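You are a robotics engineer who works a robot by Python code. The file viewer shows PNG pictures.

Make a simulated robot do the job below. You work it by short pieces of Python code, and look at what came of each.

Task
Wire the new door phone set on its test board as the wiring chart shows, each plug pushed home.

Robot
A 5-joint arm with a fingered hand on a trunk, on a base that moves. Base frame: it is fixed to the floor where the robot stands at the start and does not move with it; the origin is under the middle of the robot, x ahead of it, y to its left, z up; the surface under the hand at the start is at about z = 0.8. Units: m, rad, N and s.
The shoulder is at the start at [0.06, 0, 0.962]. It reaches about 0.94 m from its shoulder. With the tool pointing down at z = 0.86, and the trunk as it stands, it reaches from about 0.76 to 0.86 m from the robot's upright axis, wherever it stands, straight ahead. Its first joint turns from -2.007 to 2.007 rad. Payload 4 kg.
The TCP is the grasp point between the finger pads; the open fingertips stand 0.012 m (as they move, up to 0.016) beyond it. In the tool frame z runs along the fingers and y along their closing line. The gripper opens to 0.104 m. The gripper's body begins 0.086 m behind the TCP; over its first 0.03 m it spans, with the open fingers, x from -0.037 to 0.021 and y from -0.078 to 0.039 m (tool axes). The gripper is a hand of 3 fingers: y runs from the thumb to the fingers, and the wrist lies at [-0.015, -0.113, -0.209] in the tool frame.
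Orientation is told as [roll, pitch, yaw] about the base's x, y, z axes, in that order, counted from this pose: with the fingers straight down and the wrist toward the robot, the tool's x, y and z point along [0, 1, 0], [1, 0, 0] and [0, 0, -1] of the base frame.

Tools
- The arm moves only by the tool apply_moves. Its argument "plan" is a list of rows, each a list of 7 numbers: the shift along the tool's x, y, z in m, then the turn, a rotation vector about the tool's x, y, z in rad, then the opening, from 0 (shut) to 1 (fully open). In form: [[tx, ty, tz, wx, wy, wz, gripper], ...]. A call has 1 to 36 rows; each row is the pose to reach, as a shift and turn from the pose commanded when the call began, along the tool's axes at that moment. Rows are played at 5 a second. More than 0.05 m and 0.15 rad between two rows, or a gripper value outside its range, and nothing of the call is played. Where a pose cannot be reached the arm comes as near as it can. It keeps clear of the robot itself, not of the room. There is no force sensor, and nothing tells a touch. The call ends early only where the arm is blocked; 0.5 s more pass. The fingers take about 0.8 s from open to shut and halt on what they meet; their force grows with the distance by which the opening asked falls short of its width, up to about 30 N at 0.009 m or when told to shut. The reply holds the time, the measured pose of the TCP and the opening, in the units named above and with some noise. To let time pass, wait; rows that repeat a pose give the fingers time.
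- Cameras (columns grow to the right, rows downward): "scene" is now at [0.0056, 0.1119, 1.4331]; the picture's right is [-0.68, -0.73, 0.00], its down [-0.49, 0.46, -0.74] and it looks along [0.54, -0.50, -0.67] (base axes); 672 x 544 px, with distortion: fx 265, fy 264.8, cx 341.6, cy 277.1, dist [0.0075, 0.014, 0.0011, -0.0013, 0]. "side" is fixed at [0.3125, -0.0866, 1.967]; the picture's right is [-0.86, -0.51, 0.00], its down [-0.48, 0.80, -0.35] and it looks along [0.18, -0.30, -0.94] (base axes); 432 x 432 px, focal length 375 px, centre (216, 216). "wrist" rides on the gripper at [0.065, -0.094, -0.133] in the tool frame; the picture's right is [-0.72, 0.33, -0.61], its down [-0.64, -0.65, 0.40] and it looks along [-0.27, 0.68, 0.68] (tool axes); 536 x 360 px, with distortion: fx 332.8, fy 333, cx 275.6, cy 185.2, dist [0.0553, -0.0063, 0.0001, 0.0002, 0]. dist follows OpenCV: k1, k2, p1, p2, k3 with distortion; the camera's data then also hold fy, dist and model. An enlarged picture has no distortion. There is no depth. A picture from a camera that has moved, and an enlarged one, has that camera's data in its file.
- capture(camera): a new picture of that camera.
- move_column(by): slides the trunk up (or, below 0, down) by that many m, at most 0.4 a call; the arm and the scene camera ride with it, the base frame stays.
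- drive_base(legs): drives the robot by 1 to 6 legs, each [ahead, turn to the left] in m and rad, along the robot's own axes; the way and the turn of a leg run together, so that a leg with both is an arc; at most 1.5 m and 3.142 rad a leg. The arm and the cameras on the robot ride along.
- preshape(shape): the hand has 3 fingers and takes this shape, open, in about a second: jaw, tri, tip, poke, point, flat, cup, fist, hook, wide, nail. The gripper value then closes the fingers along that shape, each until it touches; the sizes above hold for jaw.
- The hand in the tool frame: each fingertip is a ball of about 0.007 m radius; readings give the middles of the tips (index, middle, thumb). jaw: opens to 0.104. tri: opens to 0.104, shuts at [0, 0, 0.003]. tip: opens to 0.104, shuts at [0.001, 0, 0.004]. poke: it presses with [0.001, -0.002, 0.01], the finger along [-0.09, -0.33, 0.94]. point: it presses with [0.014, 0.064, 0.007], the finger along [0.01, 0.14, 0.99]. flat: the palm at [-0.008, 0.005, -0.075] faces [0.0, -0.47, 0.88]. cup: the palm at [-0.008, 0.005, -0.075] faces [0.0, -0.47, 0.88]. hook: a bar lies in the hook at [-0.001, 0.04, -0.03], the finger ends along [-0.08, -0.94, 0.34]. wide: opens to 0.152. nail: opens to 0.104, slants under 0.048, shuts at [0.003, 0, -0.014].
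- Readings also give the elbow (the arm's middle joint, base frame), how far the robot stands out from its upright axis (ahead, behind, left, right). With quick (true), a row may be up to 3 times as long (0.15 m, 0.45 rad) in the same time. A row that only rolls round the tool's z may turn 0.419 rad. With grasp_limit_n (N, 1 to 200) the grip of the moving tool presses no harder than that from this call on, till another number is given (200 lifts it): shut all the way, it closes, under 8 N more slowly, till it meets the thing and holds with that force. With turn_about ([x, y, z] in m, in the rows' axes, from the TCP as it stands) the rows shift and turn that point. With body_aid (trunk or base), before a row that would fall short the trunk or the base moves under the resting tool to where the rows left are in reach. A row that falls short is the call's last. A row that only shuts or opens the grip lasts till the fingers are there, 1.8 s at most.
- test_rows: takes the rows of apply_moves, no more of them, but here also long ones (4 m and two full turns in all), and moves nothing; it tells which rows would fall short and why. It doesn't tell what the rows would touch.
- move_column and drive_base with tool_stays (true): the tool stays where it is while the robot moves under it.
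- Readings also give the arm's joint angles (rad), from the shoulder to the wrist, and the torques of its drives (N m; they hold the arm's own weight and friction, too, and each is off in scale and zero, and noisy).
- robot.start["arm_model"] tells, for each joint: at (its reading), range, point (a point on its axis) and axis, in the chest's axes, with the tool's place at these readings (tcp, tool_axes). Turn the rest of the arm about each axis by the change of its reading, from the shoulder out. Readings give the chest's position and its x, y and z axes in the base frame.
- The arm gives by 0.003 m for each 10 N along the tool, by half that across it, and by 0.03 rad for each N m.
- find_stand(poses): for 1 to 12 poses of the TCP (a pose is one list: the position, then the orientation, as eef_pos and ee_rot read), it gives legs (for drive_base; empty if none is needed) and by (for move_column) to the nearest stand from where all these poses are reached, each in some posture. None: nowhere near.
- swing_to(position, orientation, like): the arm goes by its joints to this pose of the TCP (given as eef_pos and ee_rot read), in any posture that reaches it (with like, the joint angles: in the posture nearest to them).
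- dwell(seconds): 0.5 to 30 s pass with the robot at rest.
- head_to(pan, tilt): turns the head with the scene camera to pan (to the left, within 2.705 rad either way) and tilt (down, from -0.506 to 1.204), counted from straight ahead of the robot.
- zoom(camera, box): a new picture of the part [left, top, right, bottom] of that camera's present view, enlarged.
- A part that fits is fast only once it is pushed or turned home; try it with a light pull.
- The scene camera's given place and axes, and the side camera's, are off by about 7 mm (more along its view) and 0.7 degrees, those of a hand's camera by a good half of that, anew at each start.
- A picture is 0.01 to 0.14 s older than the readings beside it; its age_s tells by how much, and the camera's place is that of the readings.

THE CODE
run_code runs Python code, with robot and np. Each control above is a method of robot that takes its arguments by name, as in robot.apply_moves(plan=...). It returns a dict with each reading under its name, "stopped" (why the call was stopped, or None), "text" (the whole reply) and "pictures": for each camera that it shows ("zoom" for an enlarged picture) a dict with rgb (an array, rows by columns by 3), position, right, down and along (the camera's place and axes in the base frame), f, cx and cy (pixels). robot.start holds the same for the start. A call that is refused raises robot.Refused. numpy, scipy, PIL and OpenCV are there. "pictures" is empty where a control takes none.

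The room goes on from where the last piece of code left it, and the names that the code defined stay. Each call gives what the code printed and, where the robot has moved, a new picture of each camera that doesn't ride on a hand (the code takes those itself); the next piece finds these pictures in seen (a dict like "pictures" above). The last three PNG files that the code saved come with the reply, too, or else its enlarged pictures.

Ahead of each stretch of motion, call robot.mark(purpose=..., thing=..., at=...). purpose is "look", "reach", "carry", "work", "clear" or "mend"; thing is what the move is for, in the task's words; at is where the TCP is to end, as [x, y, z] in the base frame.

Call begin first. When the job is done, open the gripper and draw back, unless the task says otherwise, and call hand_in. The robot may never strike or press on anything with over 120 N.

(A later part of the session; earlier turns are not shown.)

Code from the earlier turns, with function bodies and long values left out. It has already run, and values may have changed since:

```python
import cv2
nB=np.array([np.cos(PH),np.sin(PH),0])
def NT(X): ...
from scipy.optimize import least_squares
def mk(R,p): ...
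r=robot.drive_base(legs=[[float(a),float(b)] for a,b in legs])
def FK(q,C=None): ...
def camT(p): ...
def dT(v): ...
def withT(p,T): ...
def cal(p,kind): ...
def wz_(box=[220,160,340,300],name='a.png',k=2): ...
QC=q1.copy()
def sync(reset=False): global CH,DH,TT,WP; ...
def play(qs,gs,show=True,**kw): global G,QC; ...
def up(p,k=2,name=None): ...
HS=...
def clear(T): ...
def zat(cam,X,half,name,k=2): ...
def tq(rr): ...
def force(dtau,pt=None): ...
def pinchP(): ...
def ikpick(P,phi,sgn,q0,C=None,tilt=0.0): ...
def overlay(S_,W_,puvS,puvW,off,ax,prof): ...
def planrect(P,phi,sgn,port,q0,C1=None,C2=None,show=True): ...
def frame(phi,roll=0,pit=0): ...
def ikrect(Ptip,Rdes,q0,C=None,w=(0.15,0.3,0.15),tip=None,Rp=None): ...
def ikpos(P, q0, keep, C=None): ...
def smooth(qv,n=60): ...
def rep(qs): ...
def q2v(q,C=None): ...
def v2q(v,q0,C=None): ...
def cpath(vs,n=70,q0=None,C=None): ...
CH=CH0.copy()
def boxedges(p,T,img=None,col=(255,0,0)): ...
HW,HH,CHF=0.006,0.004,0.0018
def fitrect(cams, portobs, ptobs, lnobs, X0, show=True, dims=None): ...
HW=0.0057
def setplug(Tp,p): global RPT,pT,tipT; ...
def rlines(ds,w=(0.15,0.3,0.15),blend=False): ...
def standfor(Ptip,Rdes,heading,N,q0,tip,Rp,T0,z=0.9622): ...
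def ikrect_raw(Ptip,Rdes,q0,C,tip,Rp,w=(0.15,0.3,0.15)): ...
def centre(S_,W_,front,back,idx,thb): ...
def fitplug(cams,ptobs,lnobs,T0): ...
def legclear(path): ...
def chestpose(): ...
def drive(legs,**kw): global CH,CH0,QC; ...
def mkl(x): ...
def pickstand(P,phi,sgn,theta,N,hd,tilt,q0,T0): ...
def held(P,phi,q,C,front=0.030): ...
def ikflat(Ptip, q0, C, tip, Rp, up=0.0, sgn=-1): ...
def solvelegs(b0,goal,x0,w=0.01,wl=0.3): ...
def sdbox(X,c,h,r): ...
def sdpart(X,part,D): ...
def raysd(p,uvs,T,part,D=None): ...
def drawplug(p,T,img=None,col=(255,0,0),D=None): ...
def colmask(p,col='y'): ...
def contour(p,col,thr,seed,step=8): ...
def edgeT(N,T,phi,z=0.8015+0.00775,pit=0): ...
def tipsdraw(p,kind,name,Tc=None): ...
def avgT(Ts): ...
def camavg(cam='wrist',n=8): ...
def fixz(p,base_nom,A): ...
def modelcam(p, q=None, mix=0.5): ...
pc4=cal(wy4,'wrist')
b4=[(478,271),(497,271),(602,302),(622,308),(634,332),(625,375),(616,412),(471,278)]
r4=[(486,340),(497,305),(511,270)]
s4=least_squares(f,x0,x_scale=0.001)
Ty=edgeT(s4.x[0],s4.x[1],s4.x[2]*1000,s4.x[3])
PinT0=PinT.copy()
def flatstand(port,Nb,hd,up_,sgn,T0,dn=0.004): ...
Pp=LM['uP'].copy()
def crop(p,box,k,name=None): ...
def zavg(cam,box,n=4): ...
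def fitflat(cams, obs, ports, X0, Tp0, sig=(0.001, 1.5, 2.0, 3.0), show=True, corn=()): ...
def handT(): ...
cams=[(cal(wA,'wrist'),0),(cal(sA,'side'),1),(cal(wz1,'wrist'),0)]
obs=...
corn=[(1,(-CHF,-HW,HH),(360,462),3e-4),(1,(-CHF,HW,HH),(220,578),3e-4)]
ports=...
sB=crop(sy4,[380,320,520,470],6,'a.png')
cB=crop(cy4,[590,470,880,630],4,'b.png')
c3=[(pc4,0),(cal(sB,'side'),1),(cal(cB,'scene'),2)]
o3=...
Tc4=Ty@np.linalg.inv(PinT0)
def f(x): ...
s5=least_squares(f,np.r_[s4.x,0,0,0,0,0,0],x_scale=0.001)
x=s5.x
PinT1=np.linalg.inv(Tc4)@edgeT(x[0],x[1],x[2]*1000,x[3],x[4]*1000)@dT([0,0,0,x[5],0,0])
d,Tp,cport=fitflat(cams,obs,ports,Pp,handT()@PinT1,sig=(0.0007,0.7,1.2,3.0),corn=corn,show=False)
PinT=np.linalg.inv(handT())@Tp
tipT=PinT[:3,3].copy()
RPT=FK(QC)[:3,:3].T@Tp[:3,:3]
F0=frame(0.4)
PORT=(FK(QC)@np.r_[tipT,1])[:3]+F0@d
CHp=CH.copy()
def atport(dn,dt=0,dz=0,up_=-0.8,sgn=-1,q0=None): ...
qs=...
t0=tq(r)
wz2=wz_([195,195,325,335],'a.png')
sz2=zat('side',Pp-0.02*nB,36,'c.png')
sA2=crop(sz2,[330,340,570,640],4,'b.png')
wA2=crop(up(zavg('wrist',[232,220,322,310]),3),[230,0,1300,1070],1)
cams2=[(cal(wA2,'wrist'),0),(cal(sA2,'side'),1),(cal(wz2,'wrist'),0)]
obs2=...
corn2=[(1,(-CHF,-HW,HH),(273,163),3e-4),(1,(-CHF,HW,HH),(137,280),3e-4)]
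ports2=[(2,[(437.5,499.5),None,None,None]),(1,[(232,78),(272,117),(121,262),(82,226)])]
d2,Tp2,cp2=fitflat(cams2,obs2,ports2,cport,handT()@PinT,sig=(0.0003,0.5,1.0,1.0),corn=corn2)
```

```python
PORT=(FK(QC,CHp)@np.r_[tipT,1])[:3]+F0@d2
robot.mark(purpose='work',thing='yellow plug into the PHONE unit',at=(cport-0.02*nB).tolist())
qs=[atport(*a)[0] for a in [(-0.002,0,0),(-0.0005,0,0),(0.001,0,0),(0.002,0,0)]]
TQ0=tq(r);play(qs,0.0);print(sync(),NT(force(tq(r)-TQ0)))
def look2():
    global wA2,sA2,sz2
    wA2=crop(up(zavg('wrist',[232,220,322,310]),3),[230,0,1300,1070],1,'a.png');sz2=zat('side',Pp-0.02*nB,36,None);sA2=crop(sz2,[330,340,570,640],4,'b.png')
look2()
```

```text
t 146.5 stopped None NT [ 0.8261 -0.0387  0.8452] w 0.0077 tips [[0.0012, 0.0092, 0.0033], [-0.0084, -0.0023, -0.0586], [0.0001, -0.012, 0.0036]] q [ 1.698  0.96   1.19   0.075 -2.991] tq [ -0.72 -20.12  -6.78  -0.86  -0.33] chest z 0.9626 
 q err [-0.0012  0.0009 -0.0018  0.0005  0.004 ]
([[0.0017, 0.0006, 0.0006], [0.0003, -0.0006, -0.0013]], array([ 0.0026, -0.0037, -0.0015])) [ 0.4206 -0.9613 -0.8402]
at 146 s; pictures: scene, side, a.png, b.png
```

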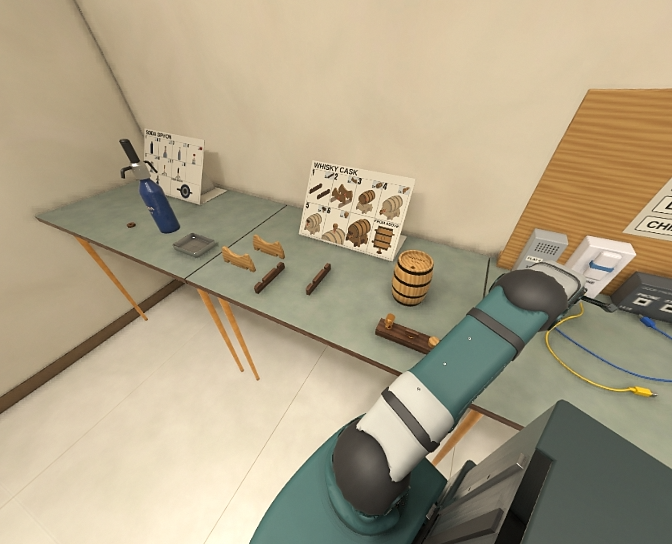

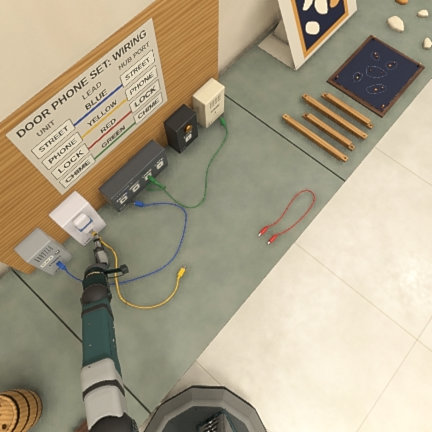

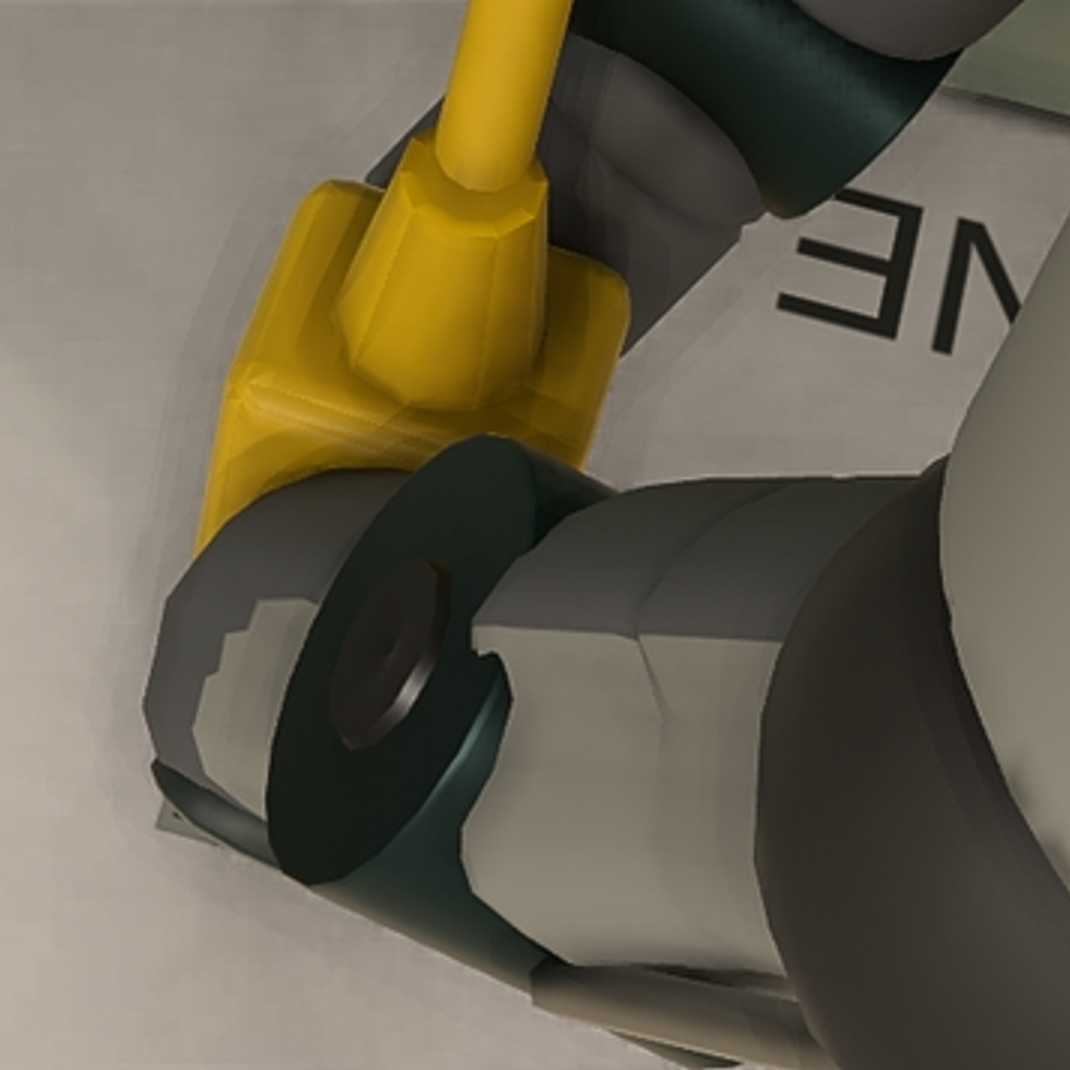

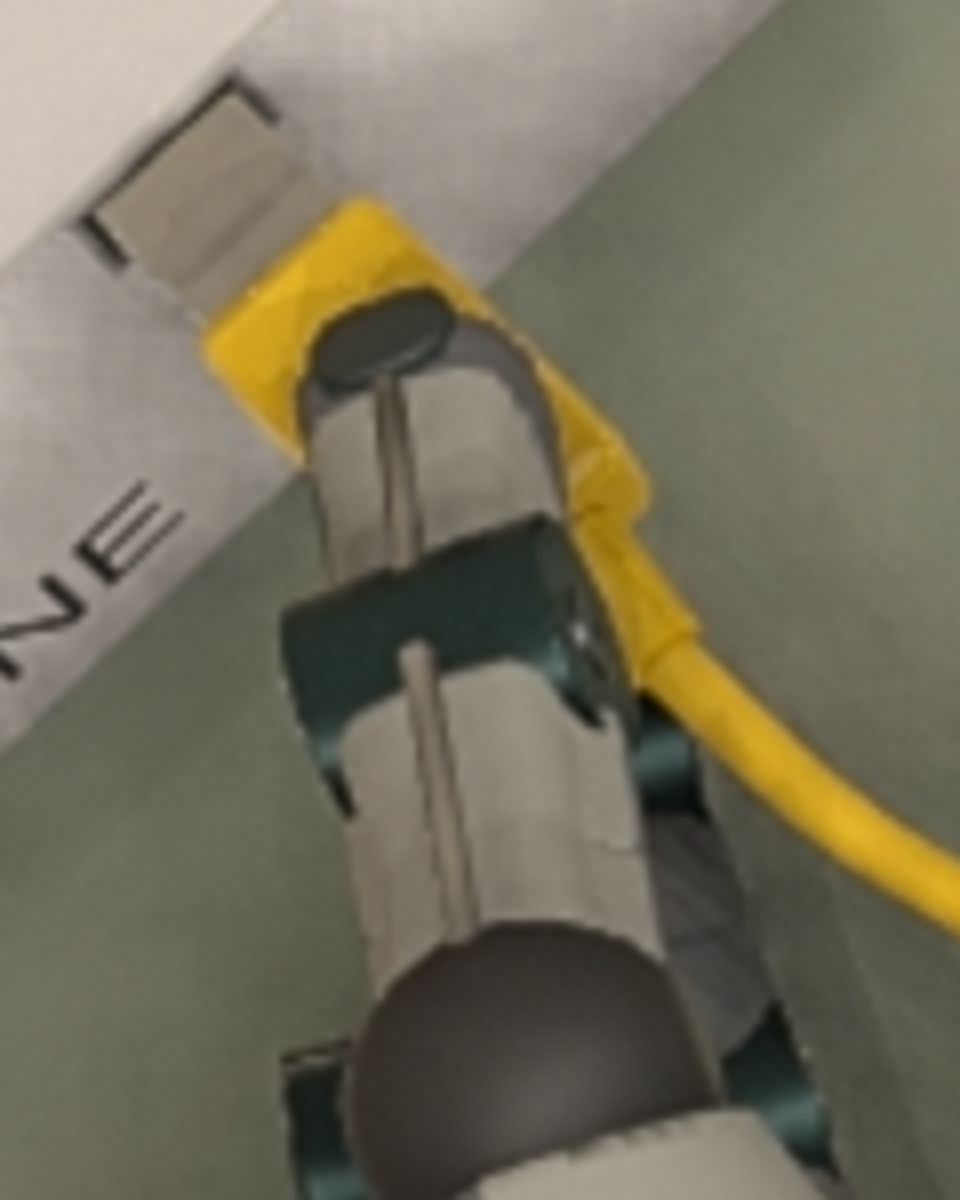

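```python
qs=[atport(*a)[0] for a in [(0.003,0,0.0001,-0.8),(0.004,0,0.0001,-0.9),(0.005,0,0.0001,-1.1),(0.006,0,0.0001,-1.3)]]
play(qs,0.0);print(sync(),NT(force(tq(r)-TQ0)));look2()
```

```text
t 147.5 stopped None NT [ 0.8276 -0.0389  0.846 ] w 0.0077 tips [[0.0012, 0.0092, 0.0033], [-0.0084, -0.0023, -0.0586], [0.0001, -0.012, 0.0036]] q [ 1.698  0.965  1.173  0.098 -2.991] tq [ -1.8  -19.82  -7.58  -1.37  -0.45] chest z 0.9626 
 q err [ 0.0011 -0.0049  0.0091 -0.0022  0.004 ]
([[-0.0012, 0.0012, 0.0002], [-0.0022, -0.0003, -0.0008]], array([ 0.004 , -0.0033, -0.0045])) [-5.358  -0.4037  0.3505]
at 147 s; pictures: scene, side, a.png, b.png
```

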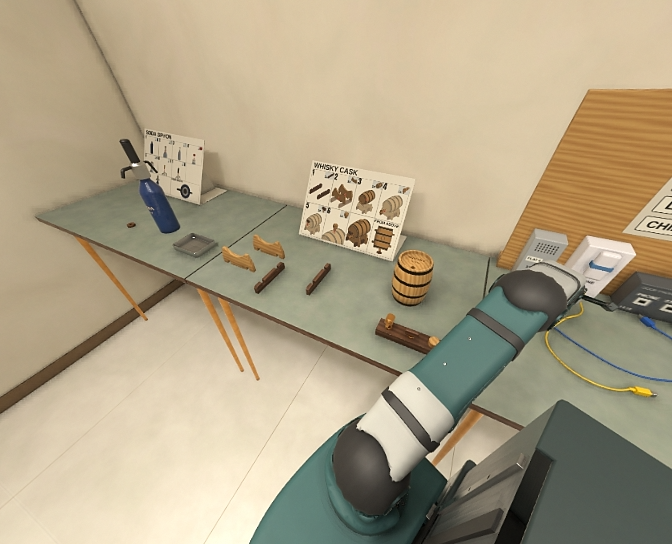

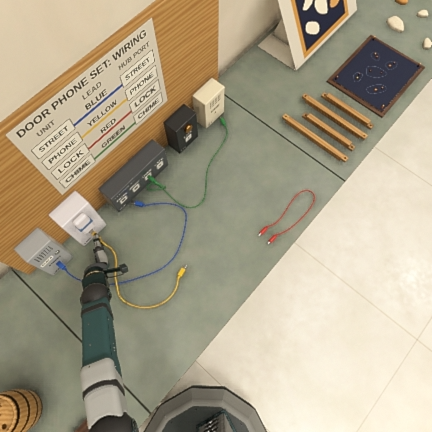

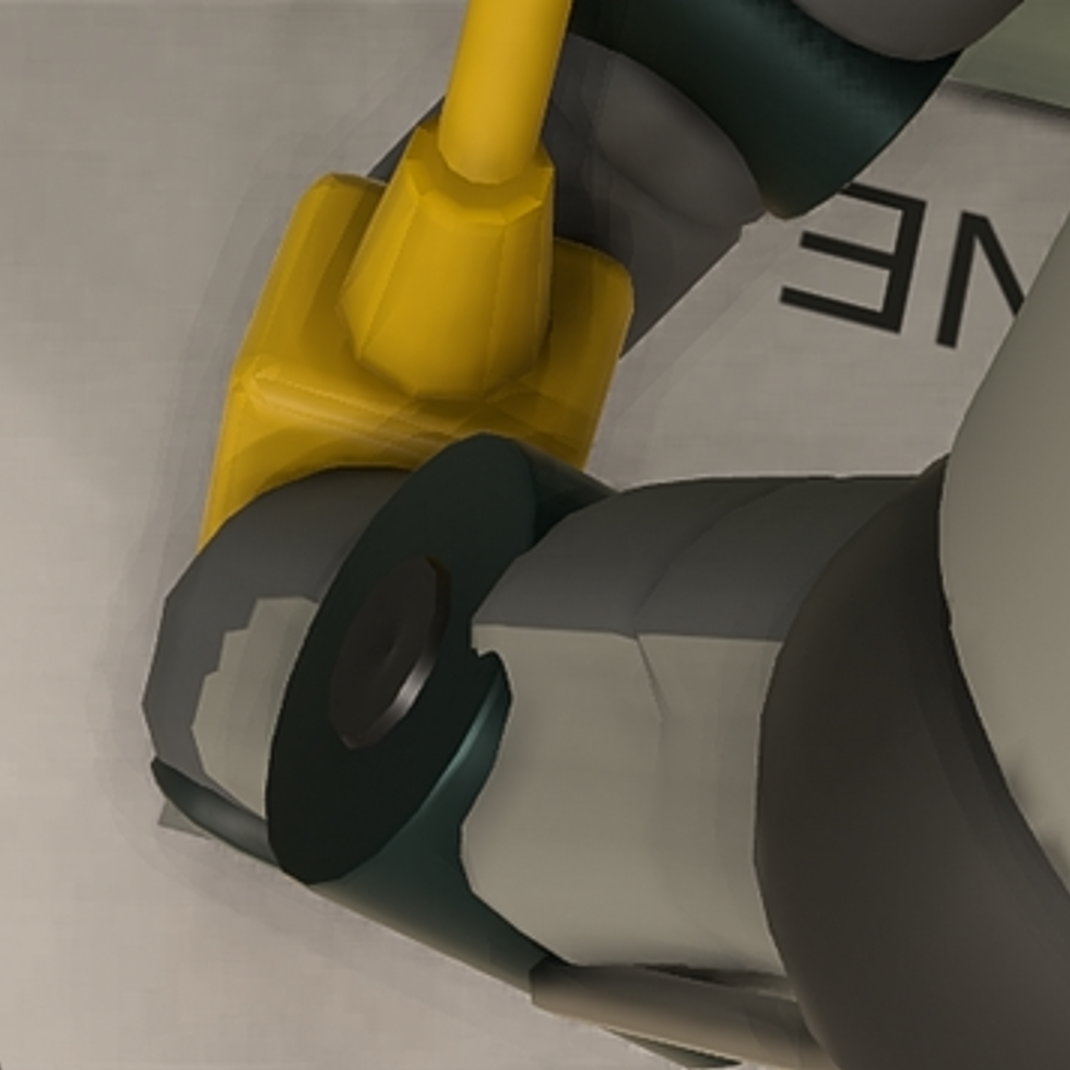

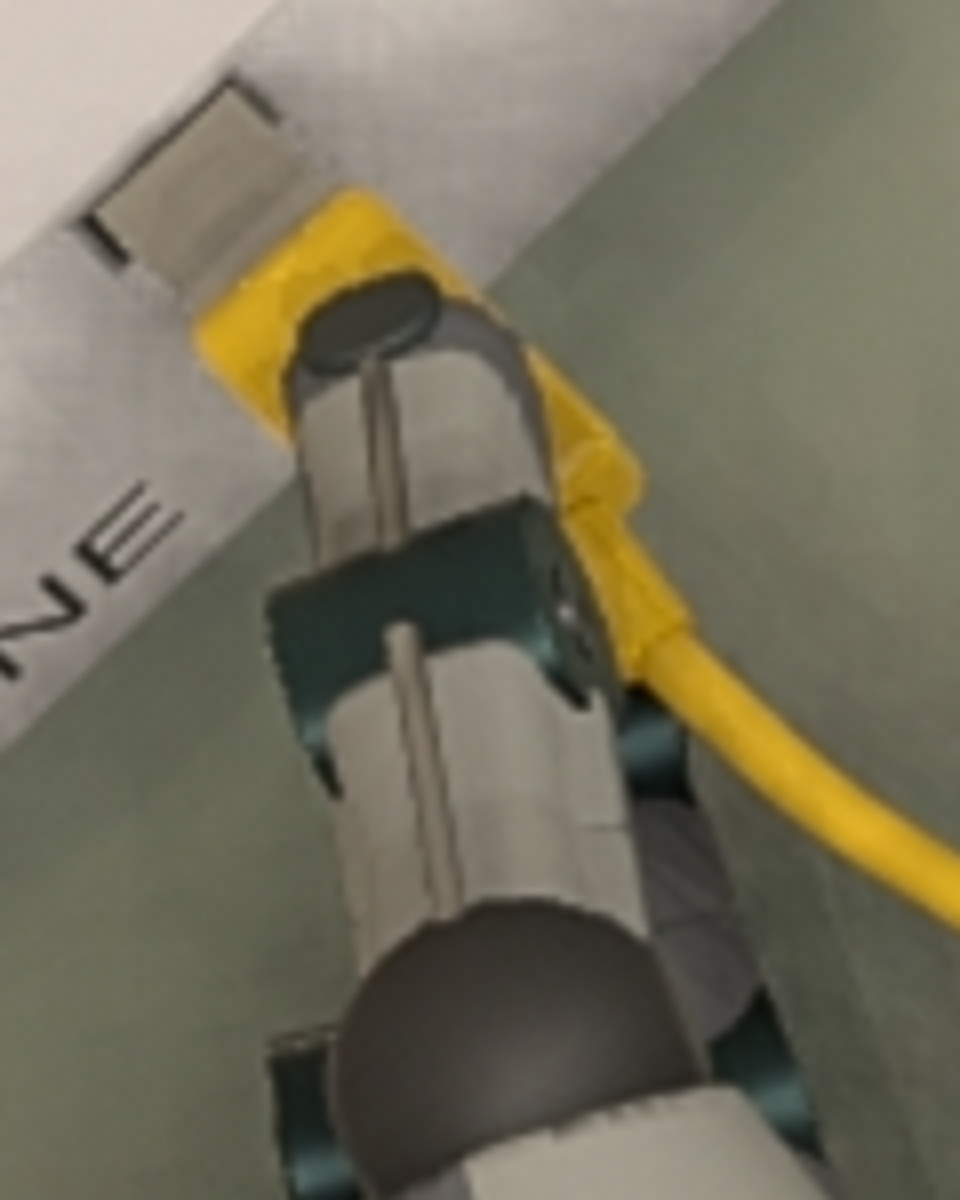

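```python
def autobody(p,T,col='y',thr=0.45,tol=0.0007,step=10,parts=('body','rel'),excl=None):
    # contour points of the colour mask that lie near the model's outline
    m=(cv2.GaussianBlur(colmask(p,col),(0,0),1.2)>thr).astype(np.uint8);cs,_=cv2.findContours(m,cv2.RETR_EXTERNAL,cv2.CHAIN_APPROX_NONE)
    c=np.concatenate([c[::step,0] for c in cs if len(c)>40])+0.5
    if excl is not None: c=c[~excl(c)]
    return c[np.abs(raysd(p,c,T,'all'))<tol]
cams3=[(cal(wA2,'wrist'),0),(cal(sA2,'side'),1)]
obs3=[(0,'body',[(332,173),(352,176),(378,183),(565,239),(595,248),(620,263),(633,288),(633,310),(623,350),(607,402),(588,460),(307,192),(292,221),(263,292),(238,352),(229,378),(221,425),(211,488),(201,540)],1.2e-4),
(0,'rel',[(343,298),(365,238),(392,177),(406,143),(554,190),(553,232),(419,127)],2e-4),
(1,'metal',[(255,112),(290,150),(135,255),(175,298)],3e-4),
(1,'body',[(215,310),(265,265),(315,218),(338,196),(355,188),(378,205),(420,248),(465,293),(565,385),(612,435),(640,470),(644,490),(632,513),(193,335),(208,368),(245,408),(280,445)],2.5e-4)]
ports3=[(0,[(178,811),None,None,None]),(1,[(232,78),(272,117),(121,262),(82,226)])]
d3,Tp3,cp3=fitflat(cams3,obs3,ports3,cp2,handT()@PinT,sig=(0.0007,1.0,1.5,2.0))
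```

```text
port [ 0.8556 -0.0409  0.8524] rms 0.81 max 2.8 9 shift in hand mm/deg [-1.1  0.2  0.3] [-0.7 -0.1  0. ] cam off [-0.6  1.3]
port-tip mm [-2.53  0.15 -0.23] +- [0.21 0.12 0.53] roll,pitch(down+),yaw [ 3.1 -3.8 -1.9] +- [0.4 0.8 0.2]
at 147 s; pictures: a.png, b.png
```

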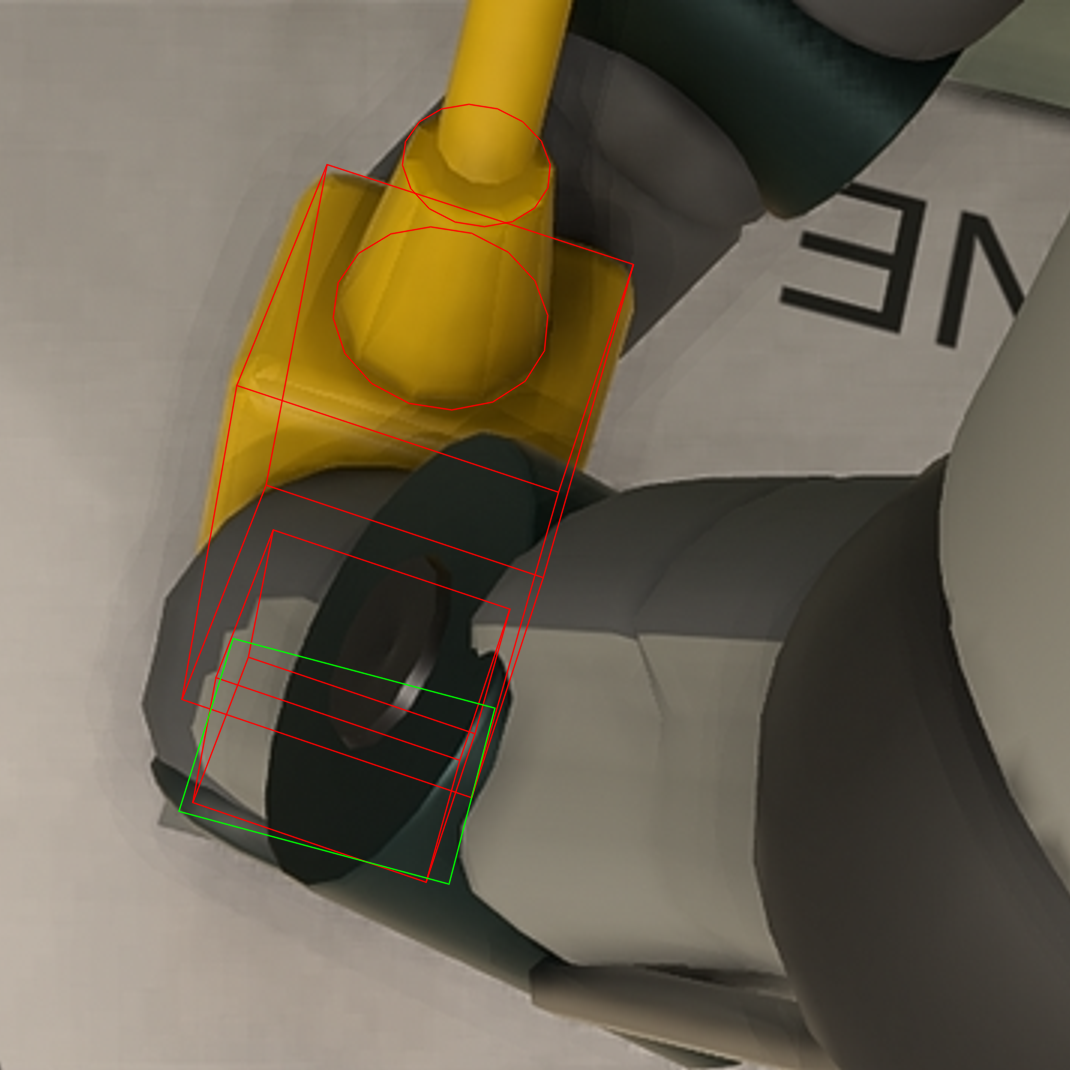

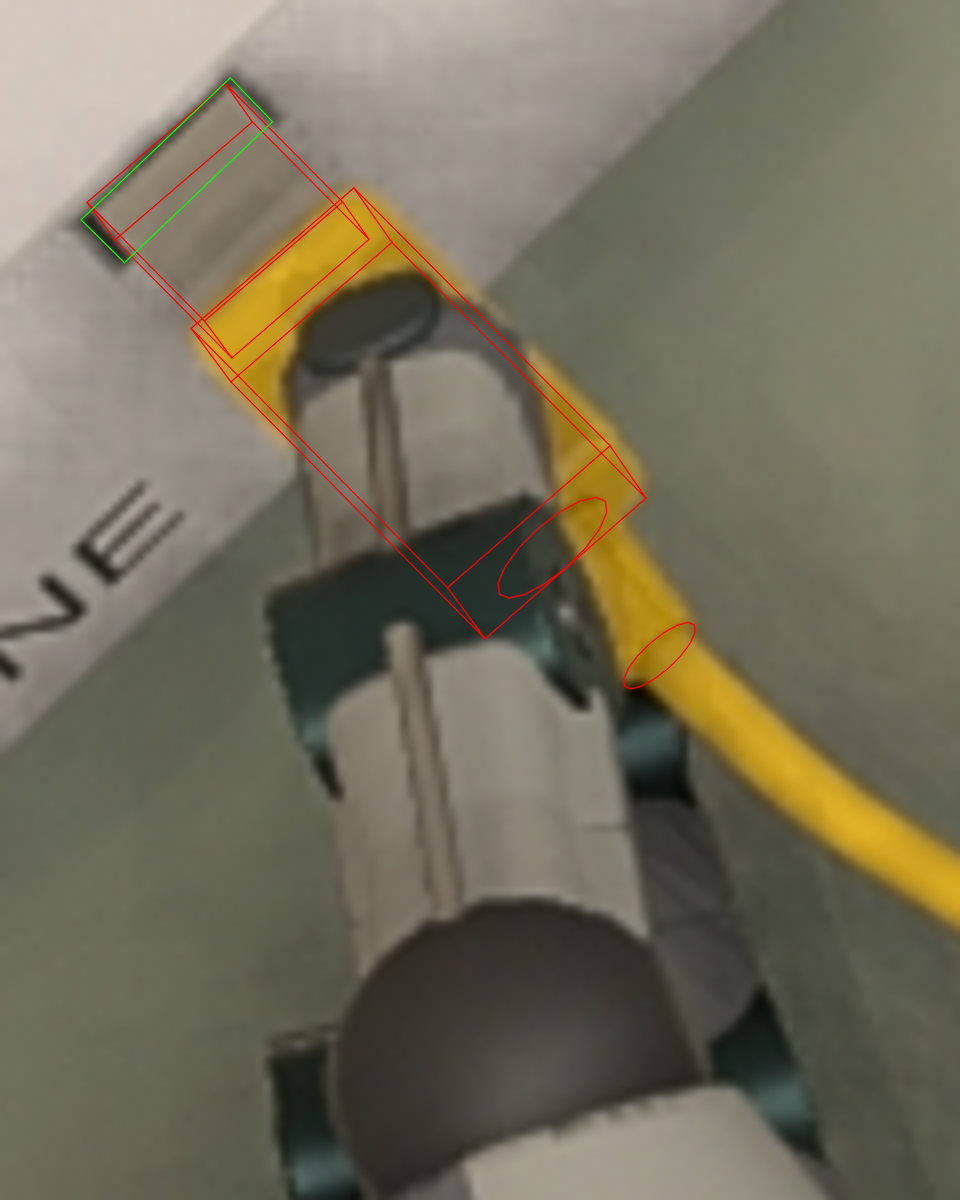

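```python
qs=[atport(*a)[0] for a in [(0.0065,0,0.0003,-1.2),(0.0072,0,0.0005,-1.1),(0.008,0,0.0007,-1.0),(0.009,0,0.0009,-1.0)]]
play(qs,0.0,grasp_limit_n=14);print(sync(),NT(force(tq(r)-TQ0)));look2()
```

```text
t 148.5 stopped None NT [ 0.8307 -0.0385  0.8462] w 0.0078 tips [[0.0012, 0.0092, 0.0033], [-0.0084, -0.0023, -0.0586], [-0.0001, -0.0123, 0.0036]] q [ 1.696  0.972  1.164  0.093 -2.993] tq [ -2.65 -21.14  -8.64  -1.65  -0.42] chest z 0.9614 
 q err [ 0.0007 -0.0052  0.0129 -0.0075  0.002 ]
([[-0.0001, 0.0011, -0.0014], [-0.002, 0.0001, -0.0013]], array([ 0.0012, -0.0022, -0.0042])) [-5.8761 -1.2884 -1.251 ]
at 149 s; pictures: scene, side, a.png, b.png
```

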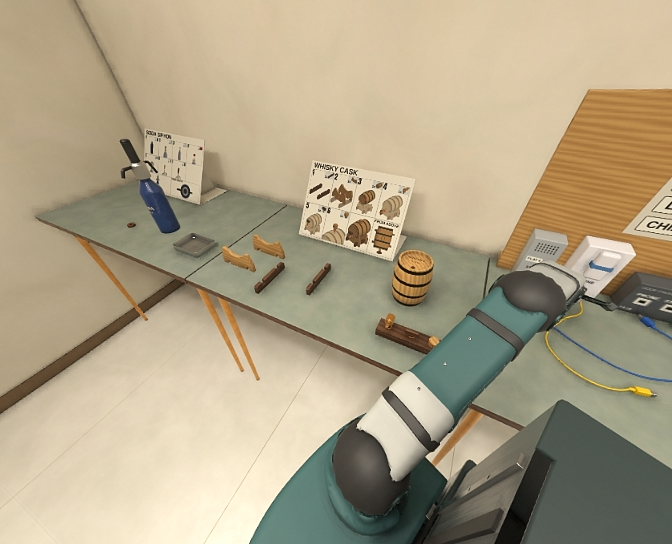

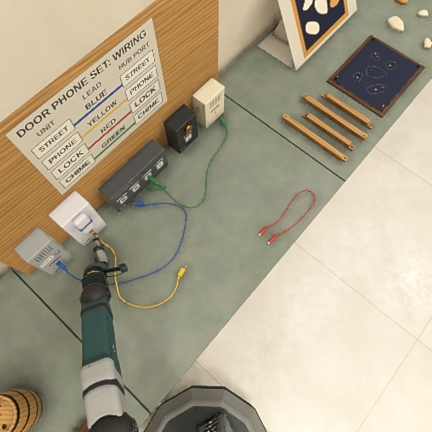

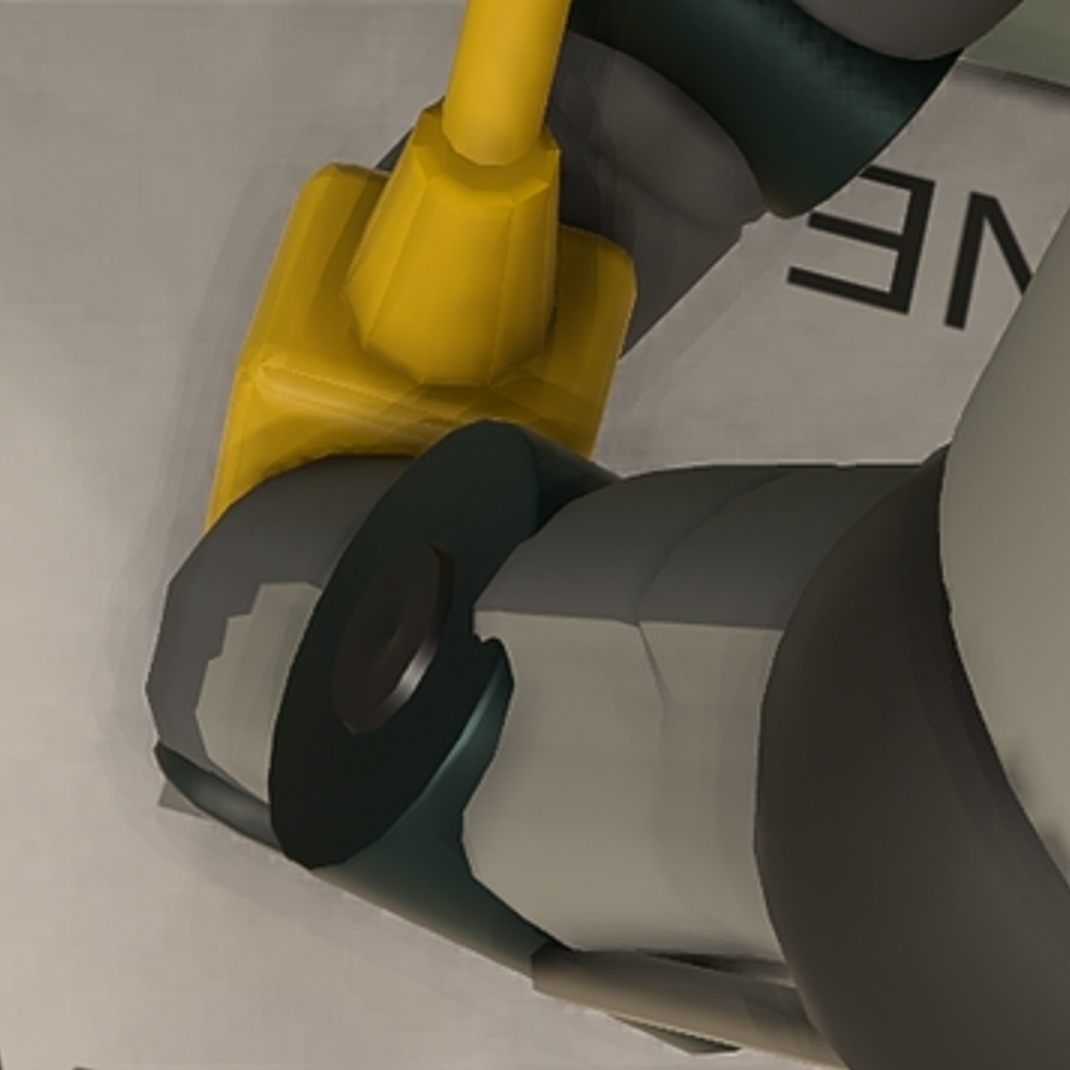

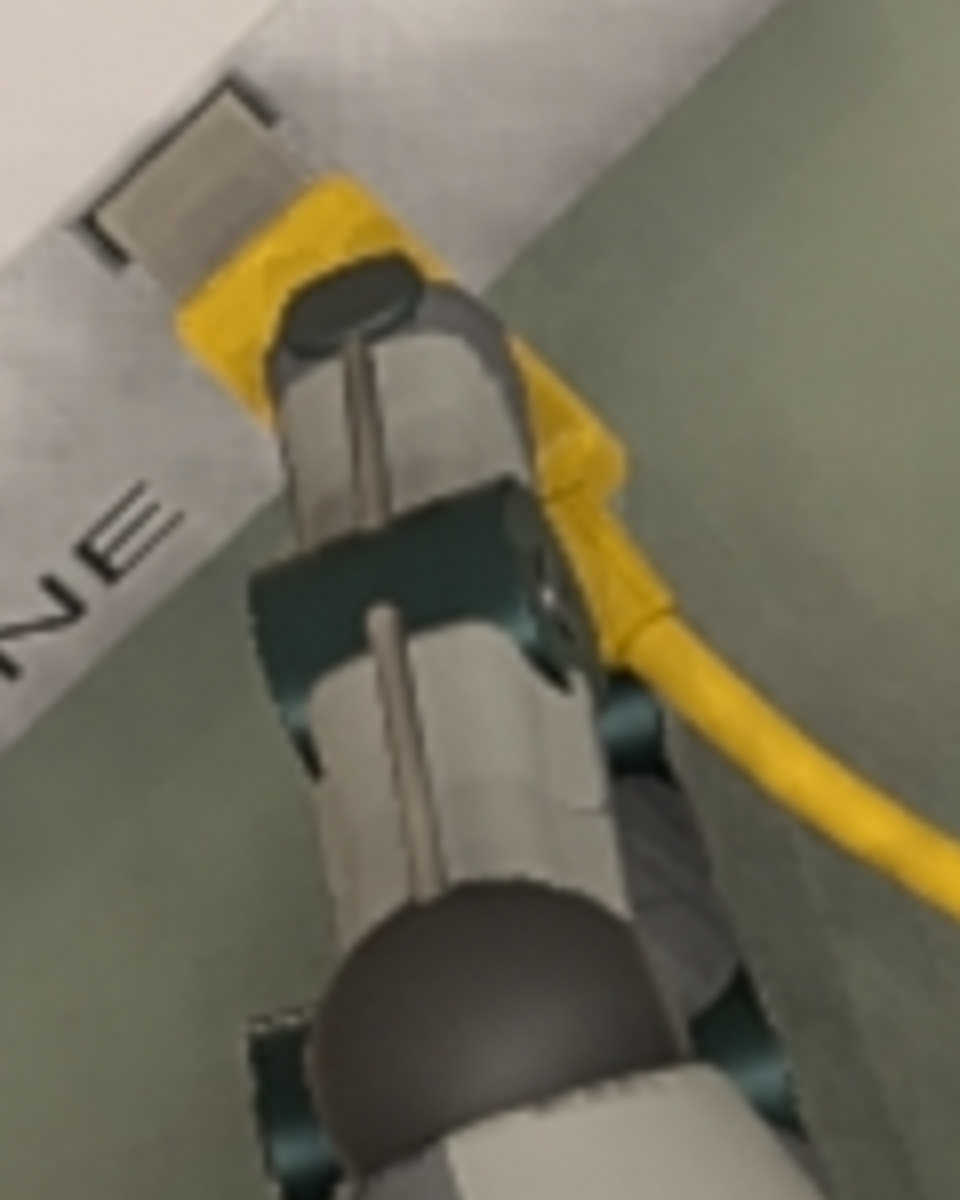

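```python
qs=[atport(*a)[0] for a in [(0.0097,-0.0003,0.0014,-1.0),(0.0106,-0.0006,0.0019,-1.1),(0.0117,-0.0009,0.0023,-1.2),(0.013,-0.001,0.0025,-1.3)]]
play(qs,0.0,grasp_limit_n=18);print(sync(),NT(force(tq(r)-TQ0)));look2()
```

```text
t 149.7 stopped None NT [ 0.8346 -0.0387  0.847 ] w 0.0078 tips [[0.0023, 0.009, 0.0043], [-0.0084, -0.0023, -0.0586], [0.0011, -0.011, 0.0018]] q [ 1.695  0.983  1.138  0.112 -2.991] tq [ -2.96 -22.46  -8.98  -2.06  -0.57] chest z 0.9614 
 q err [ 0.0009 -0.005   0.0166 -0.0127  0.004 ]
([[-0.0015, -0.0001, 0.0005], [-0.0019, 0.0009, -0.0022]], array([ 0.0006, -0.0071, -0.0037])) [-5.3802 -1.8587 -2.8194]
at 150 s; pictures: scene, side, a.png, b.png
```

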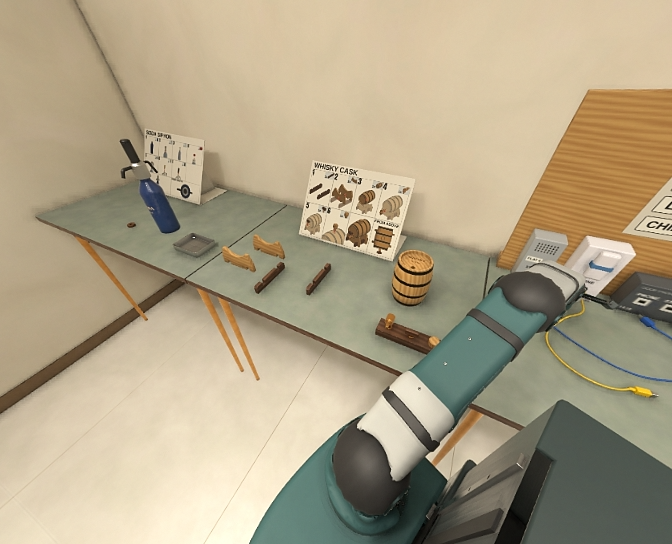

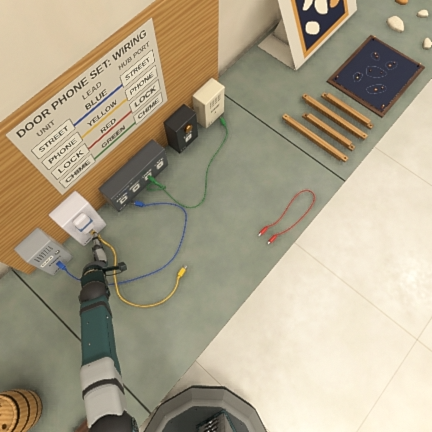

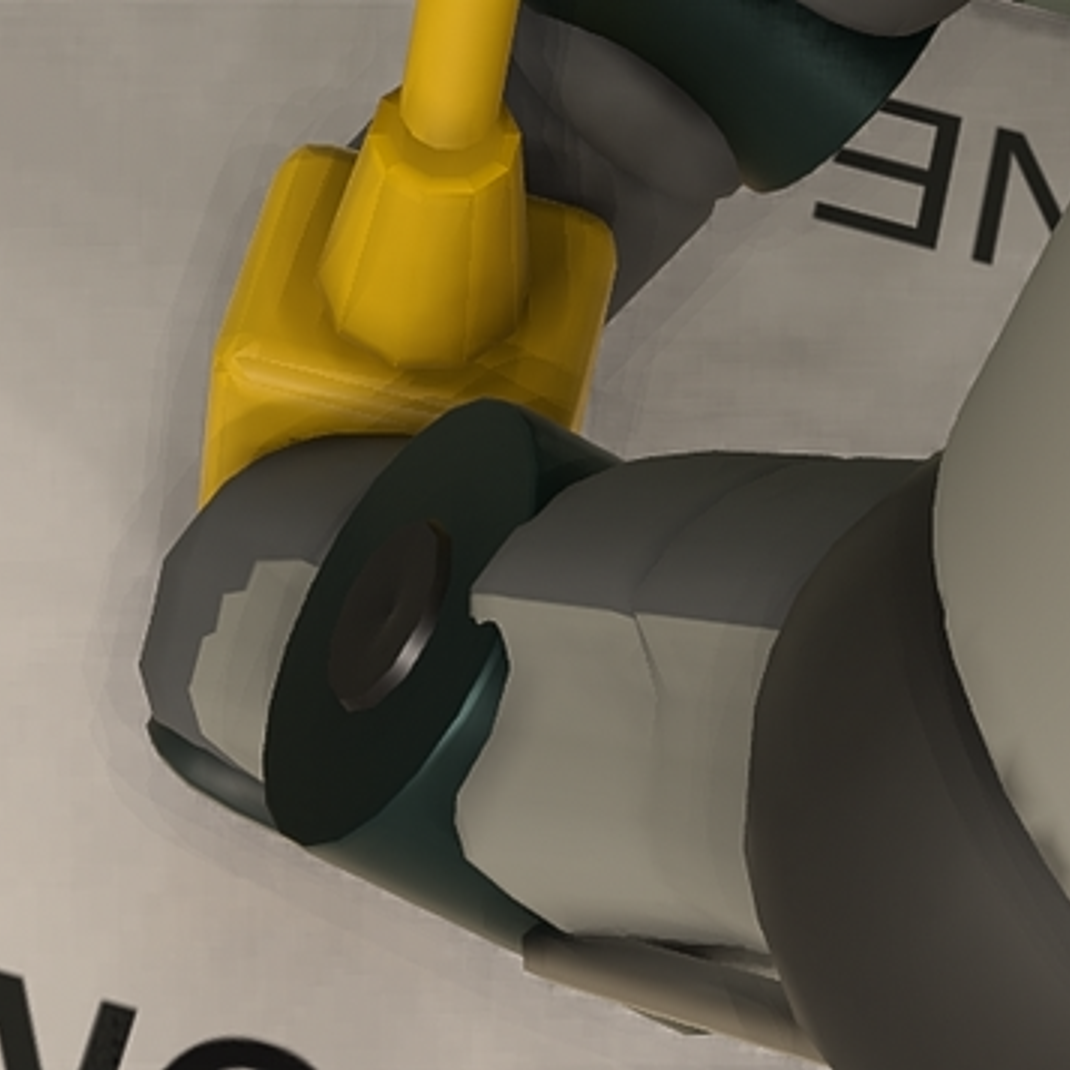

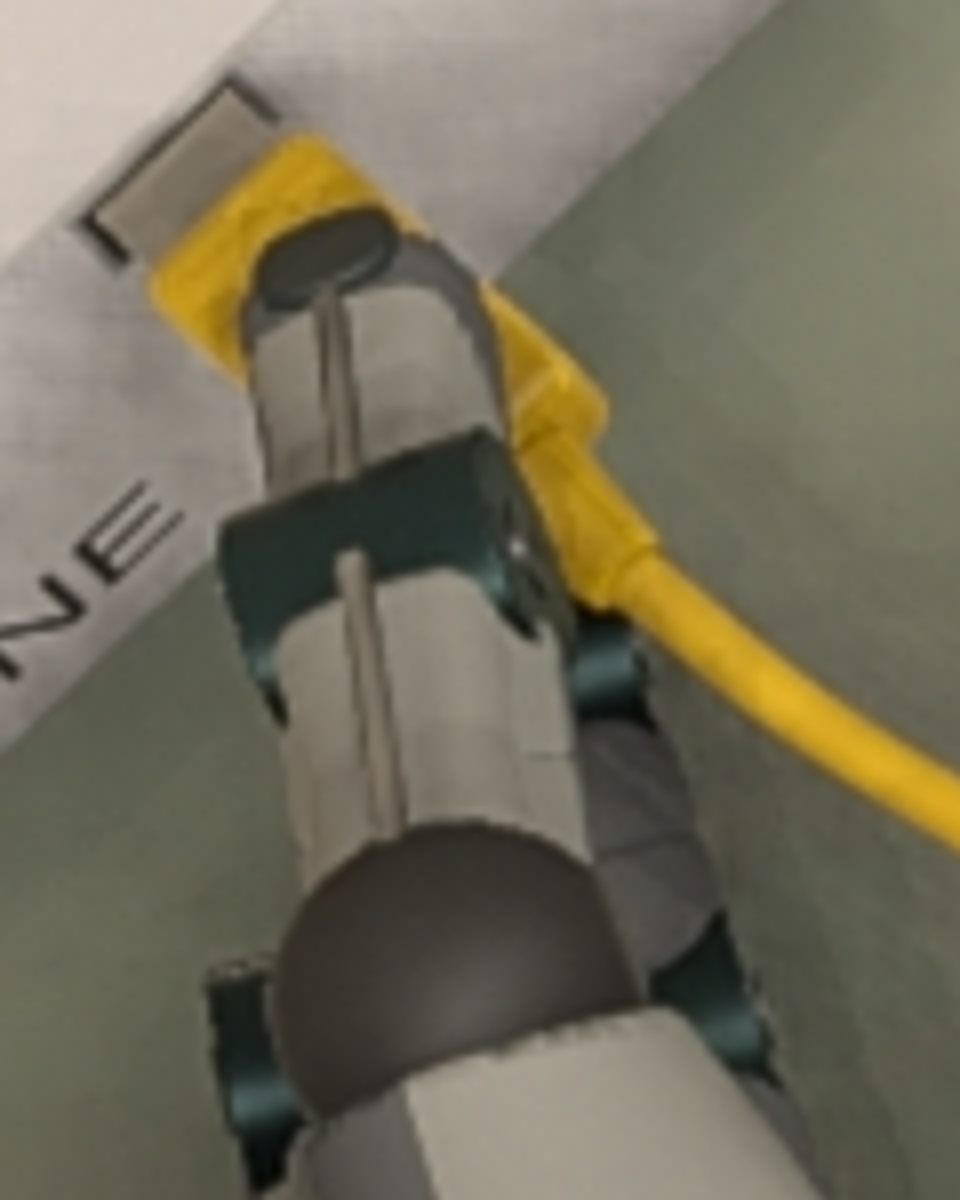

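```python
qs=[atport(*a)[0] for a in [(0.014,-0.001,0.0026,-1.3),(0.0153,-0.001,0.0026,-1.3),(0.0166,-0.001,0.0026,-1.3),(0.018,-0.001,0.0026,-1.3),(0.0195,-0.001,0.0026,-1.3)]]
play(qs,0.0,grasp_limit_n=22);print(sync(),NT(force(tq(r)-TQ0)));look2()
```

```text
t 151.0 stopped None NT [ 0.8385 -0.0407  0.8482] w 0.0072 tips [[0.001, 0.0098, 0.0039], [-0.0083, -0.003, -0.0592], [0.0004, -0.0122, 0.0026]] q [ 1.693  0.998  1.103  0.136 -2.995] tq [ -5.13 -21.94  -9.13  -2.16  -0.48] chest z 0.9614 
 q err [ 0.0024 -0.0095  0.0198 -0.0073  0.    ]
([[-0.0031, 0.0017, -0.0007], [-0.0048, -0.0005, -0.0011]], array([ 0.0006, -0.    , -0.004 ])) [-8.4749 -3.5093 -1.8596]
at 151 s; pictures: scene, side, a.png, b.png
```

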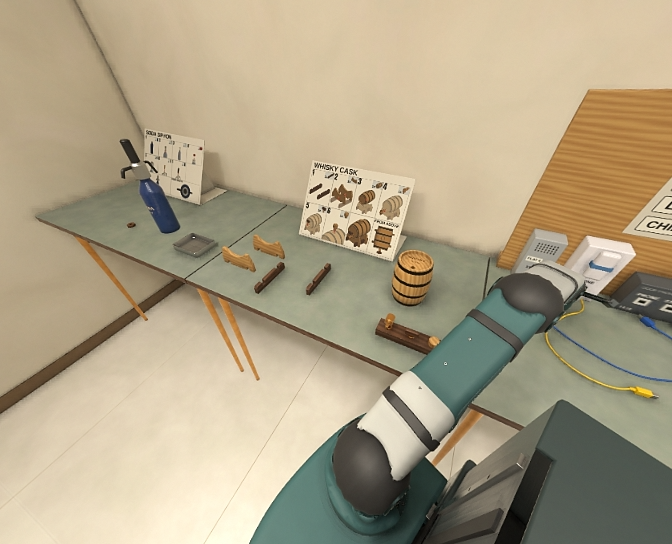

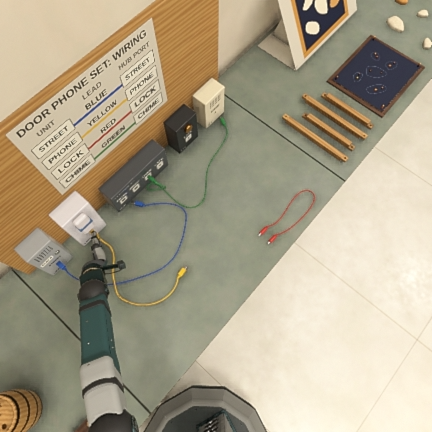

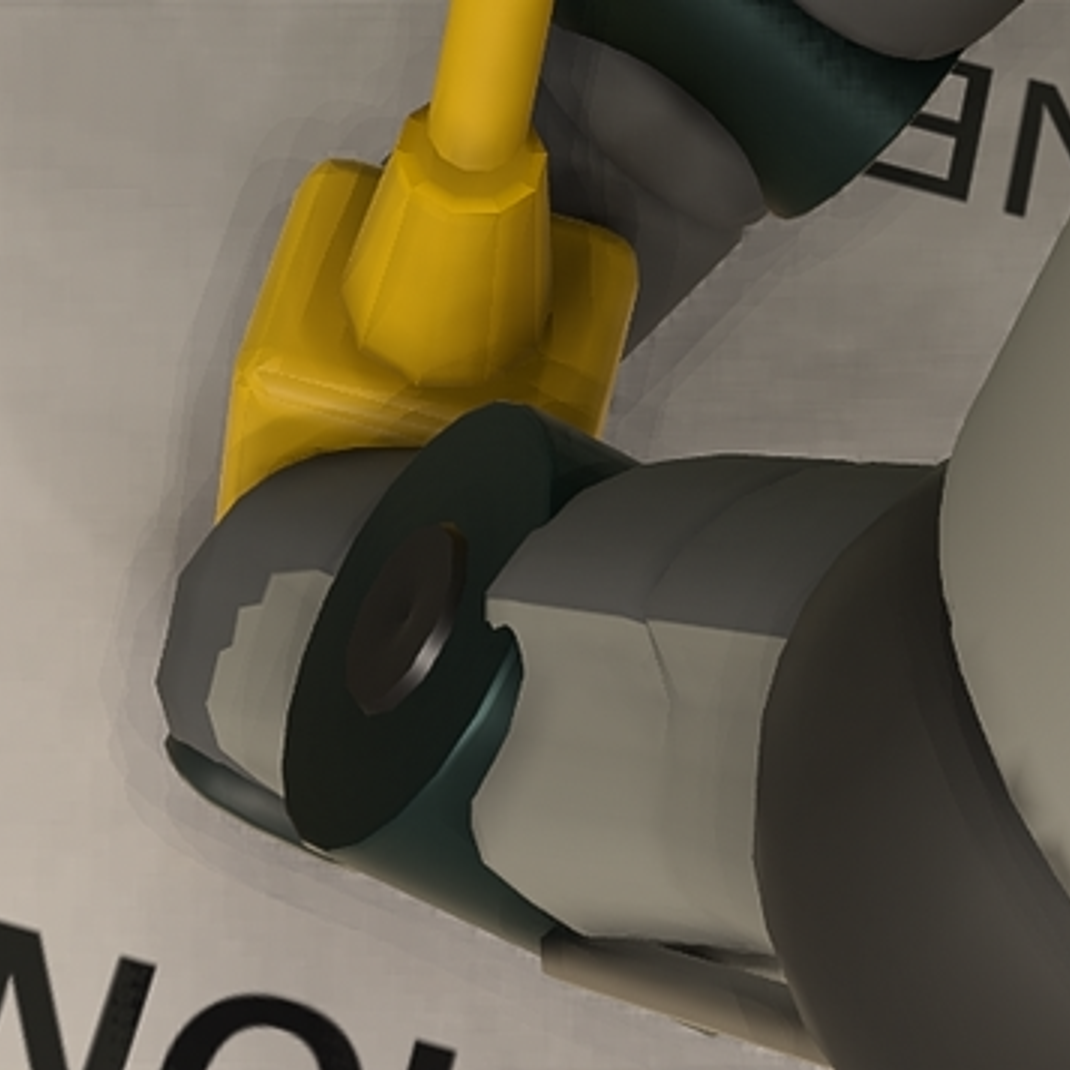

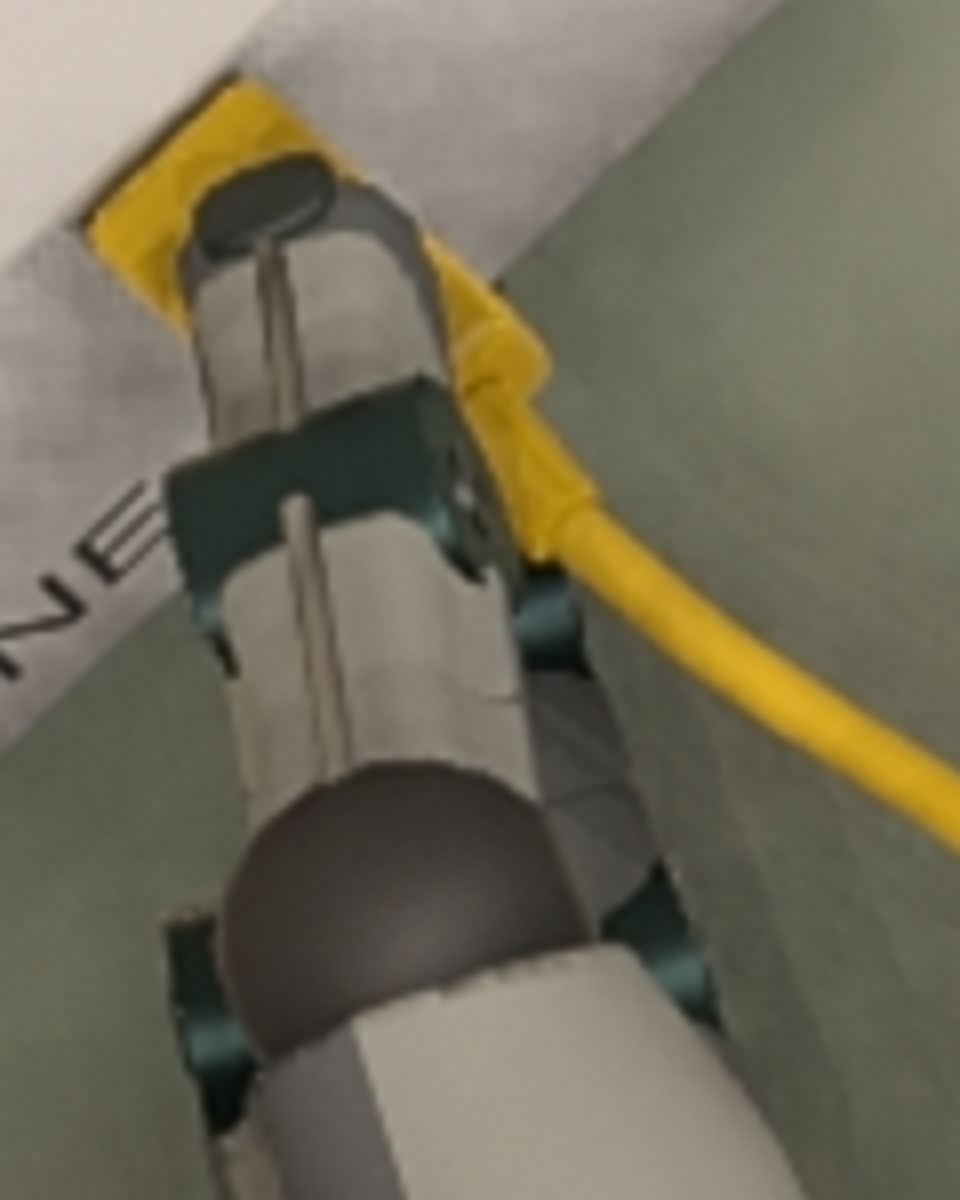

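```python
qs=[atport(*a)[0] for a in [(0.0205,-0.001,0.0026,-1.3),(0.0215,-0.001,0.0026,-1.3),(0.0227,-0.001,0.0026,-1.3)]]
play(qs,0.0,grasp_limit_n=25);print(sync(),NT(force(tq(r)-TQ0)));look2()
```

```text
t 152.0 stopped None NT [ 0.8402 -0.0399  0.8485] w 0.0071 tips [[0.001, 0.0098, 0.0039], [-0.0083, -0.003, -0.0592], [0.0012, -0.0112, 0.0032]] q [ 1.691  1.004  1.093  0.141 -2.993] tq [ -6.69 -22.33 -10.39  -2.77  -0.64] chest z 0.9621 
 q err [ 0.0021 -0.0135  0.0292 -0.0117  0.002 ]
([[-0.0045, 0.0014, -0.0004], [-0.0061, 0.0006, -0.0008]], array([ 0.003 , -0.0009, -0.0034])) [-14.3657  -3.5366  -1.5396]
at 152 s; pictures: scene, side, a.png, b.png
```

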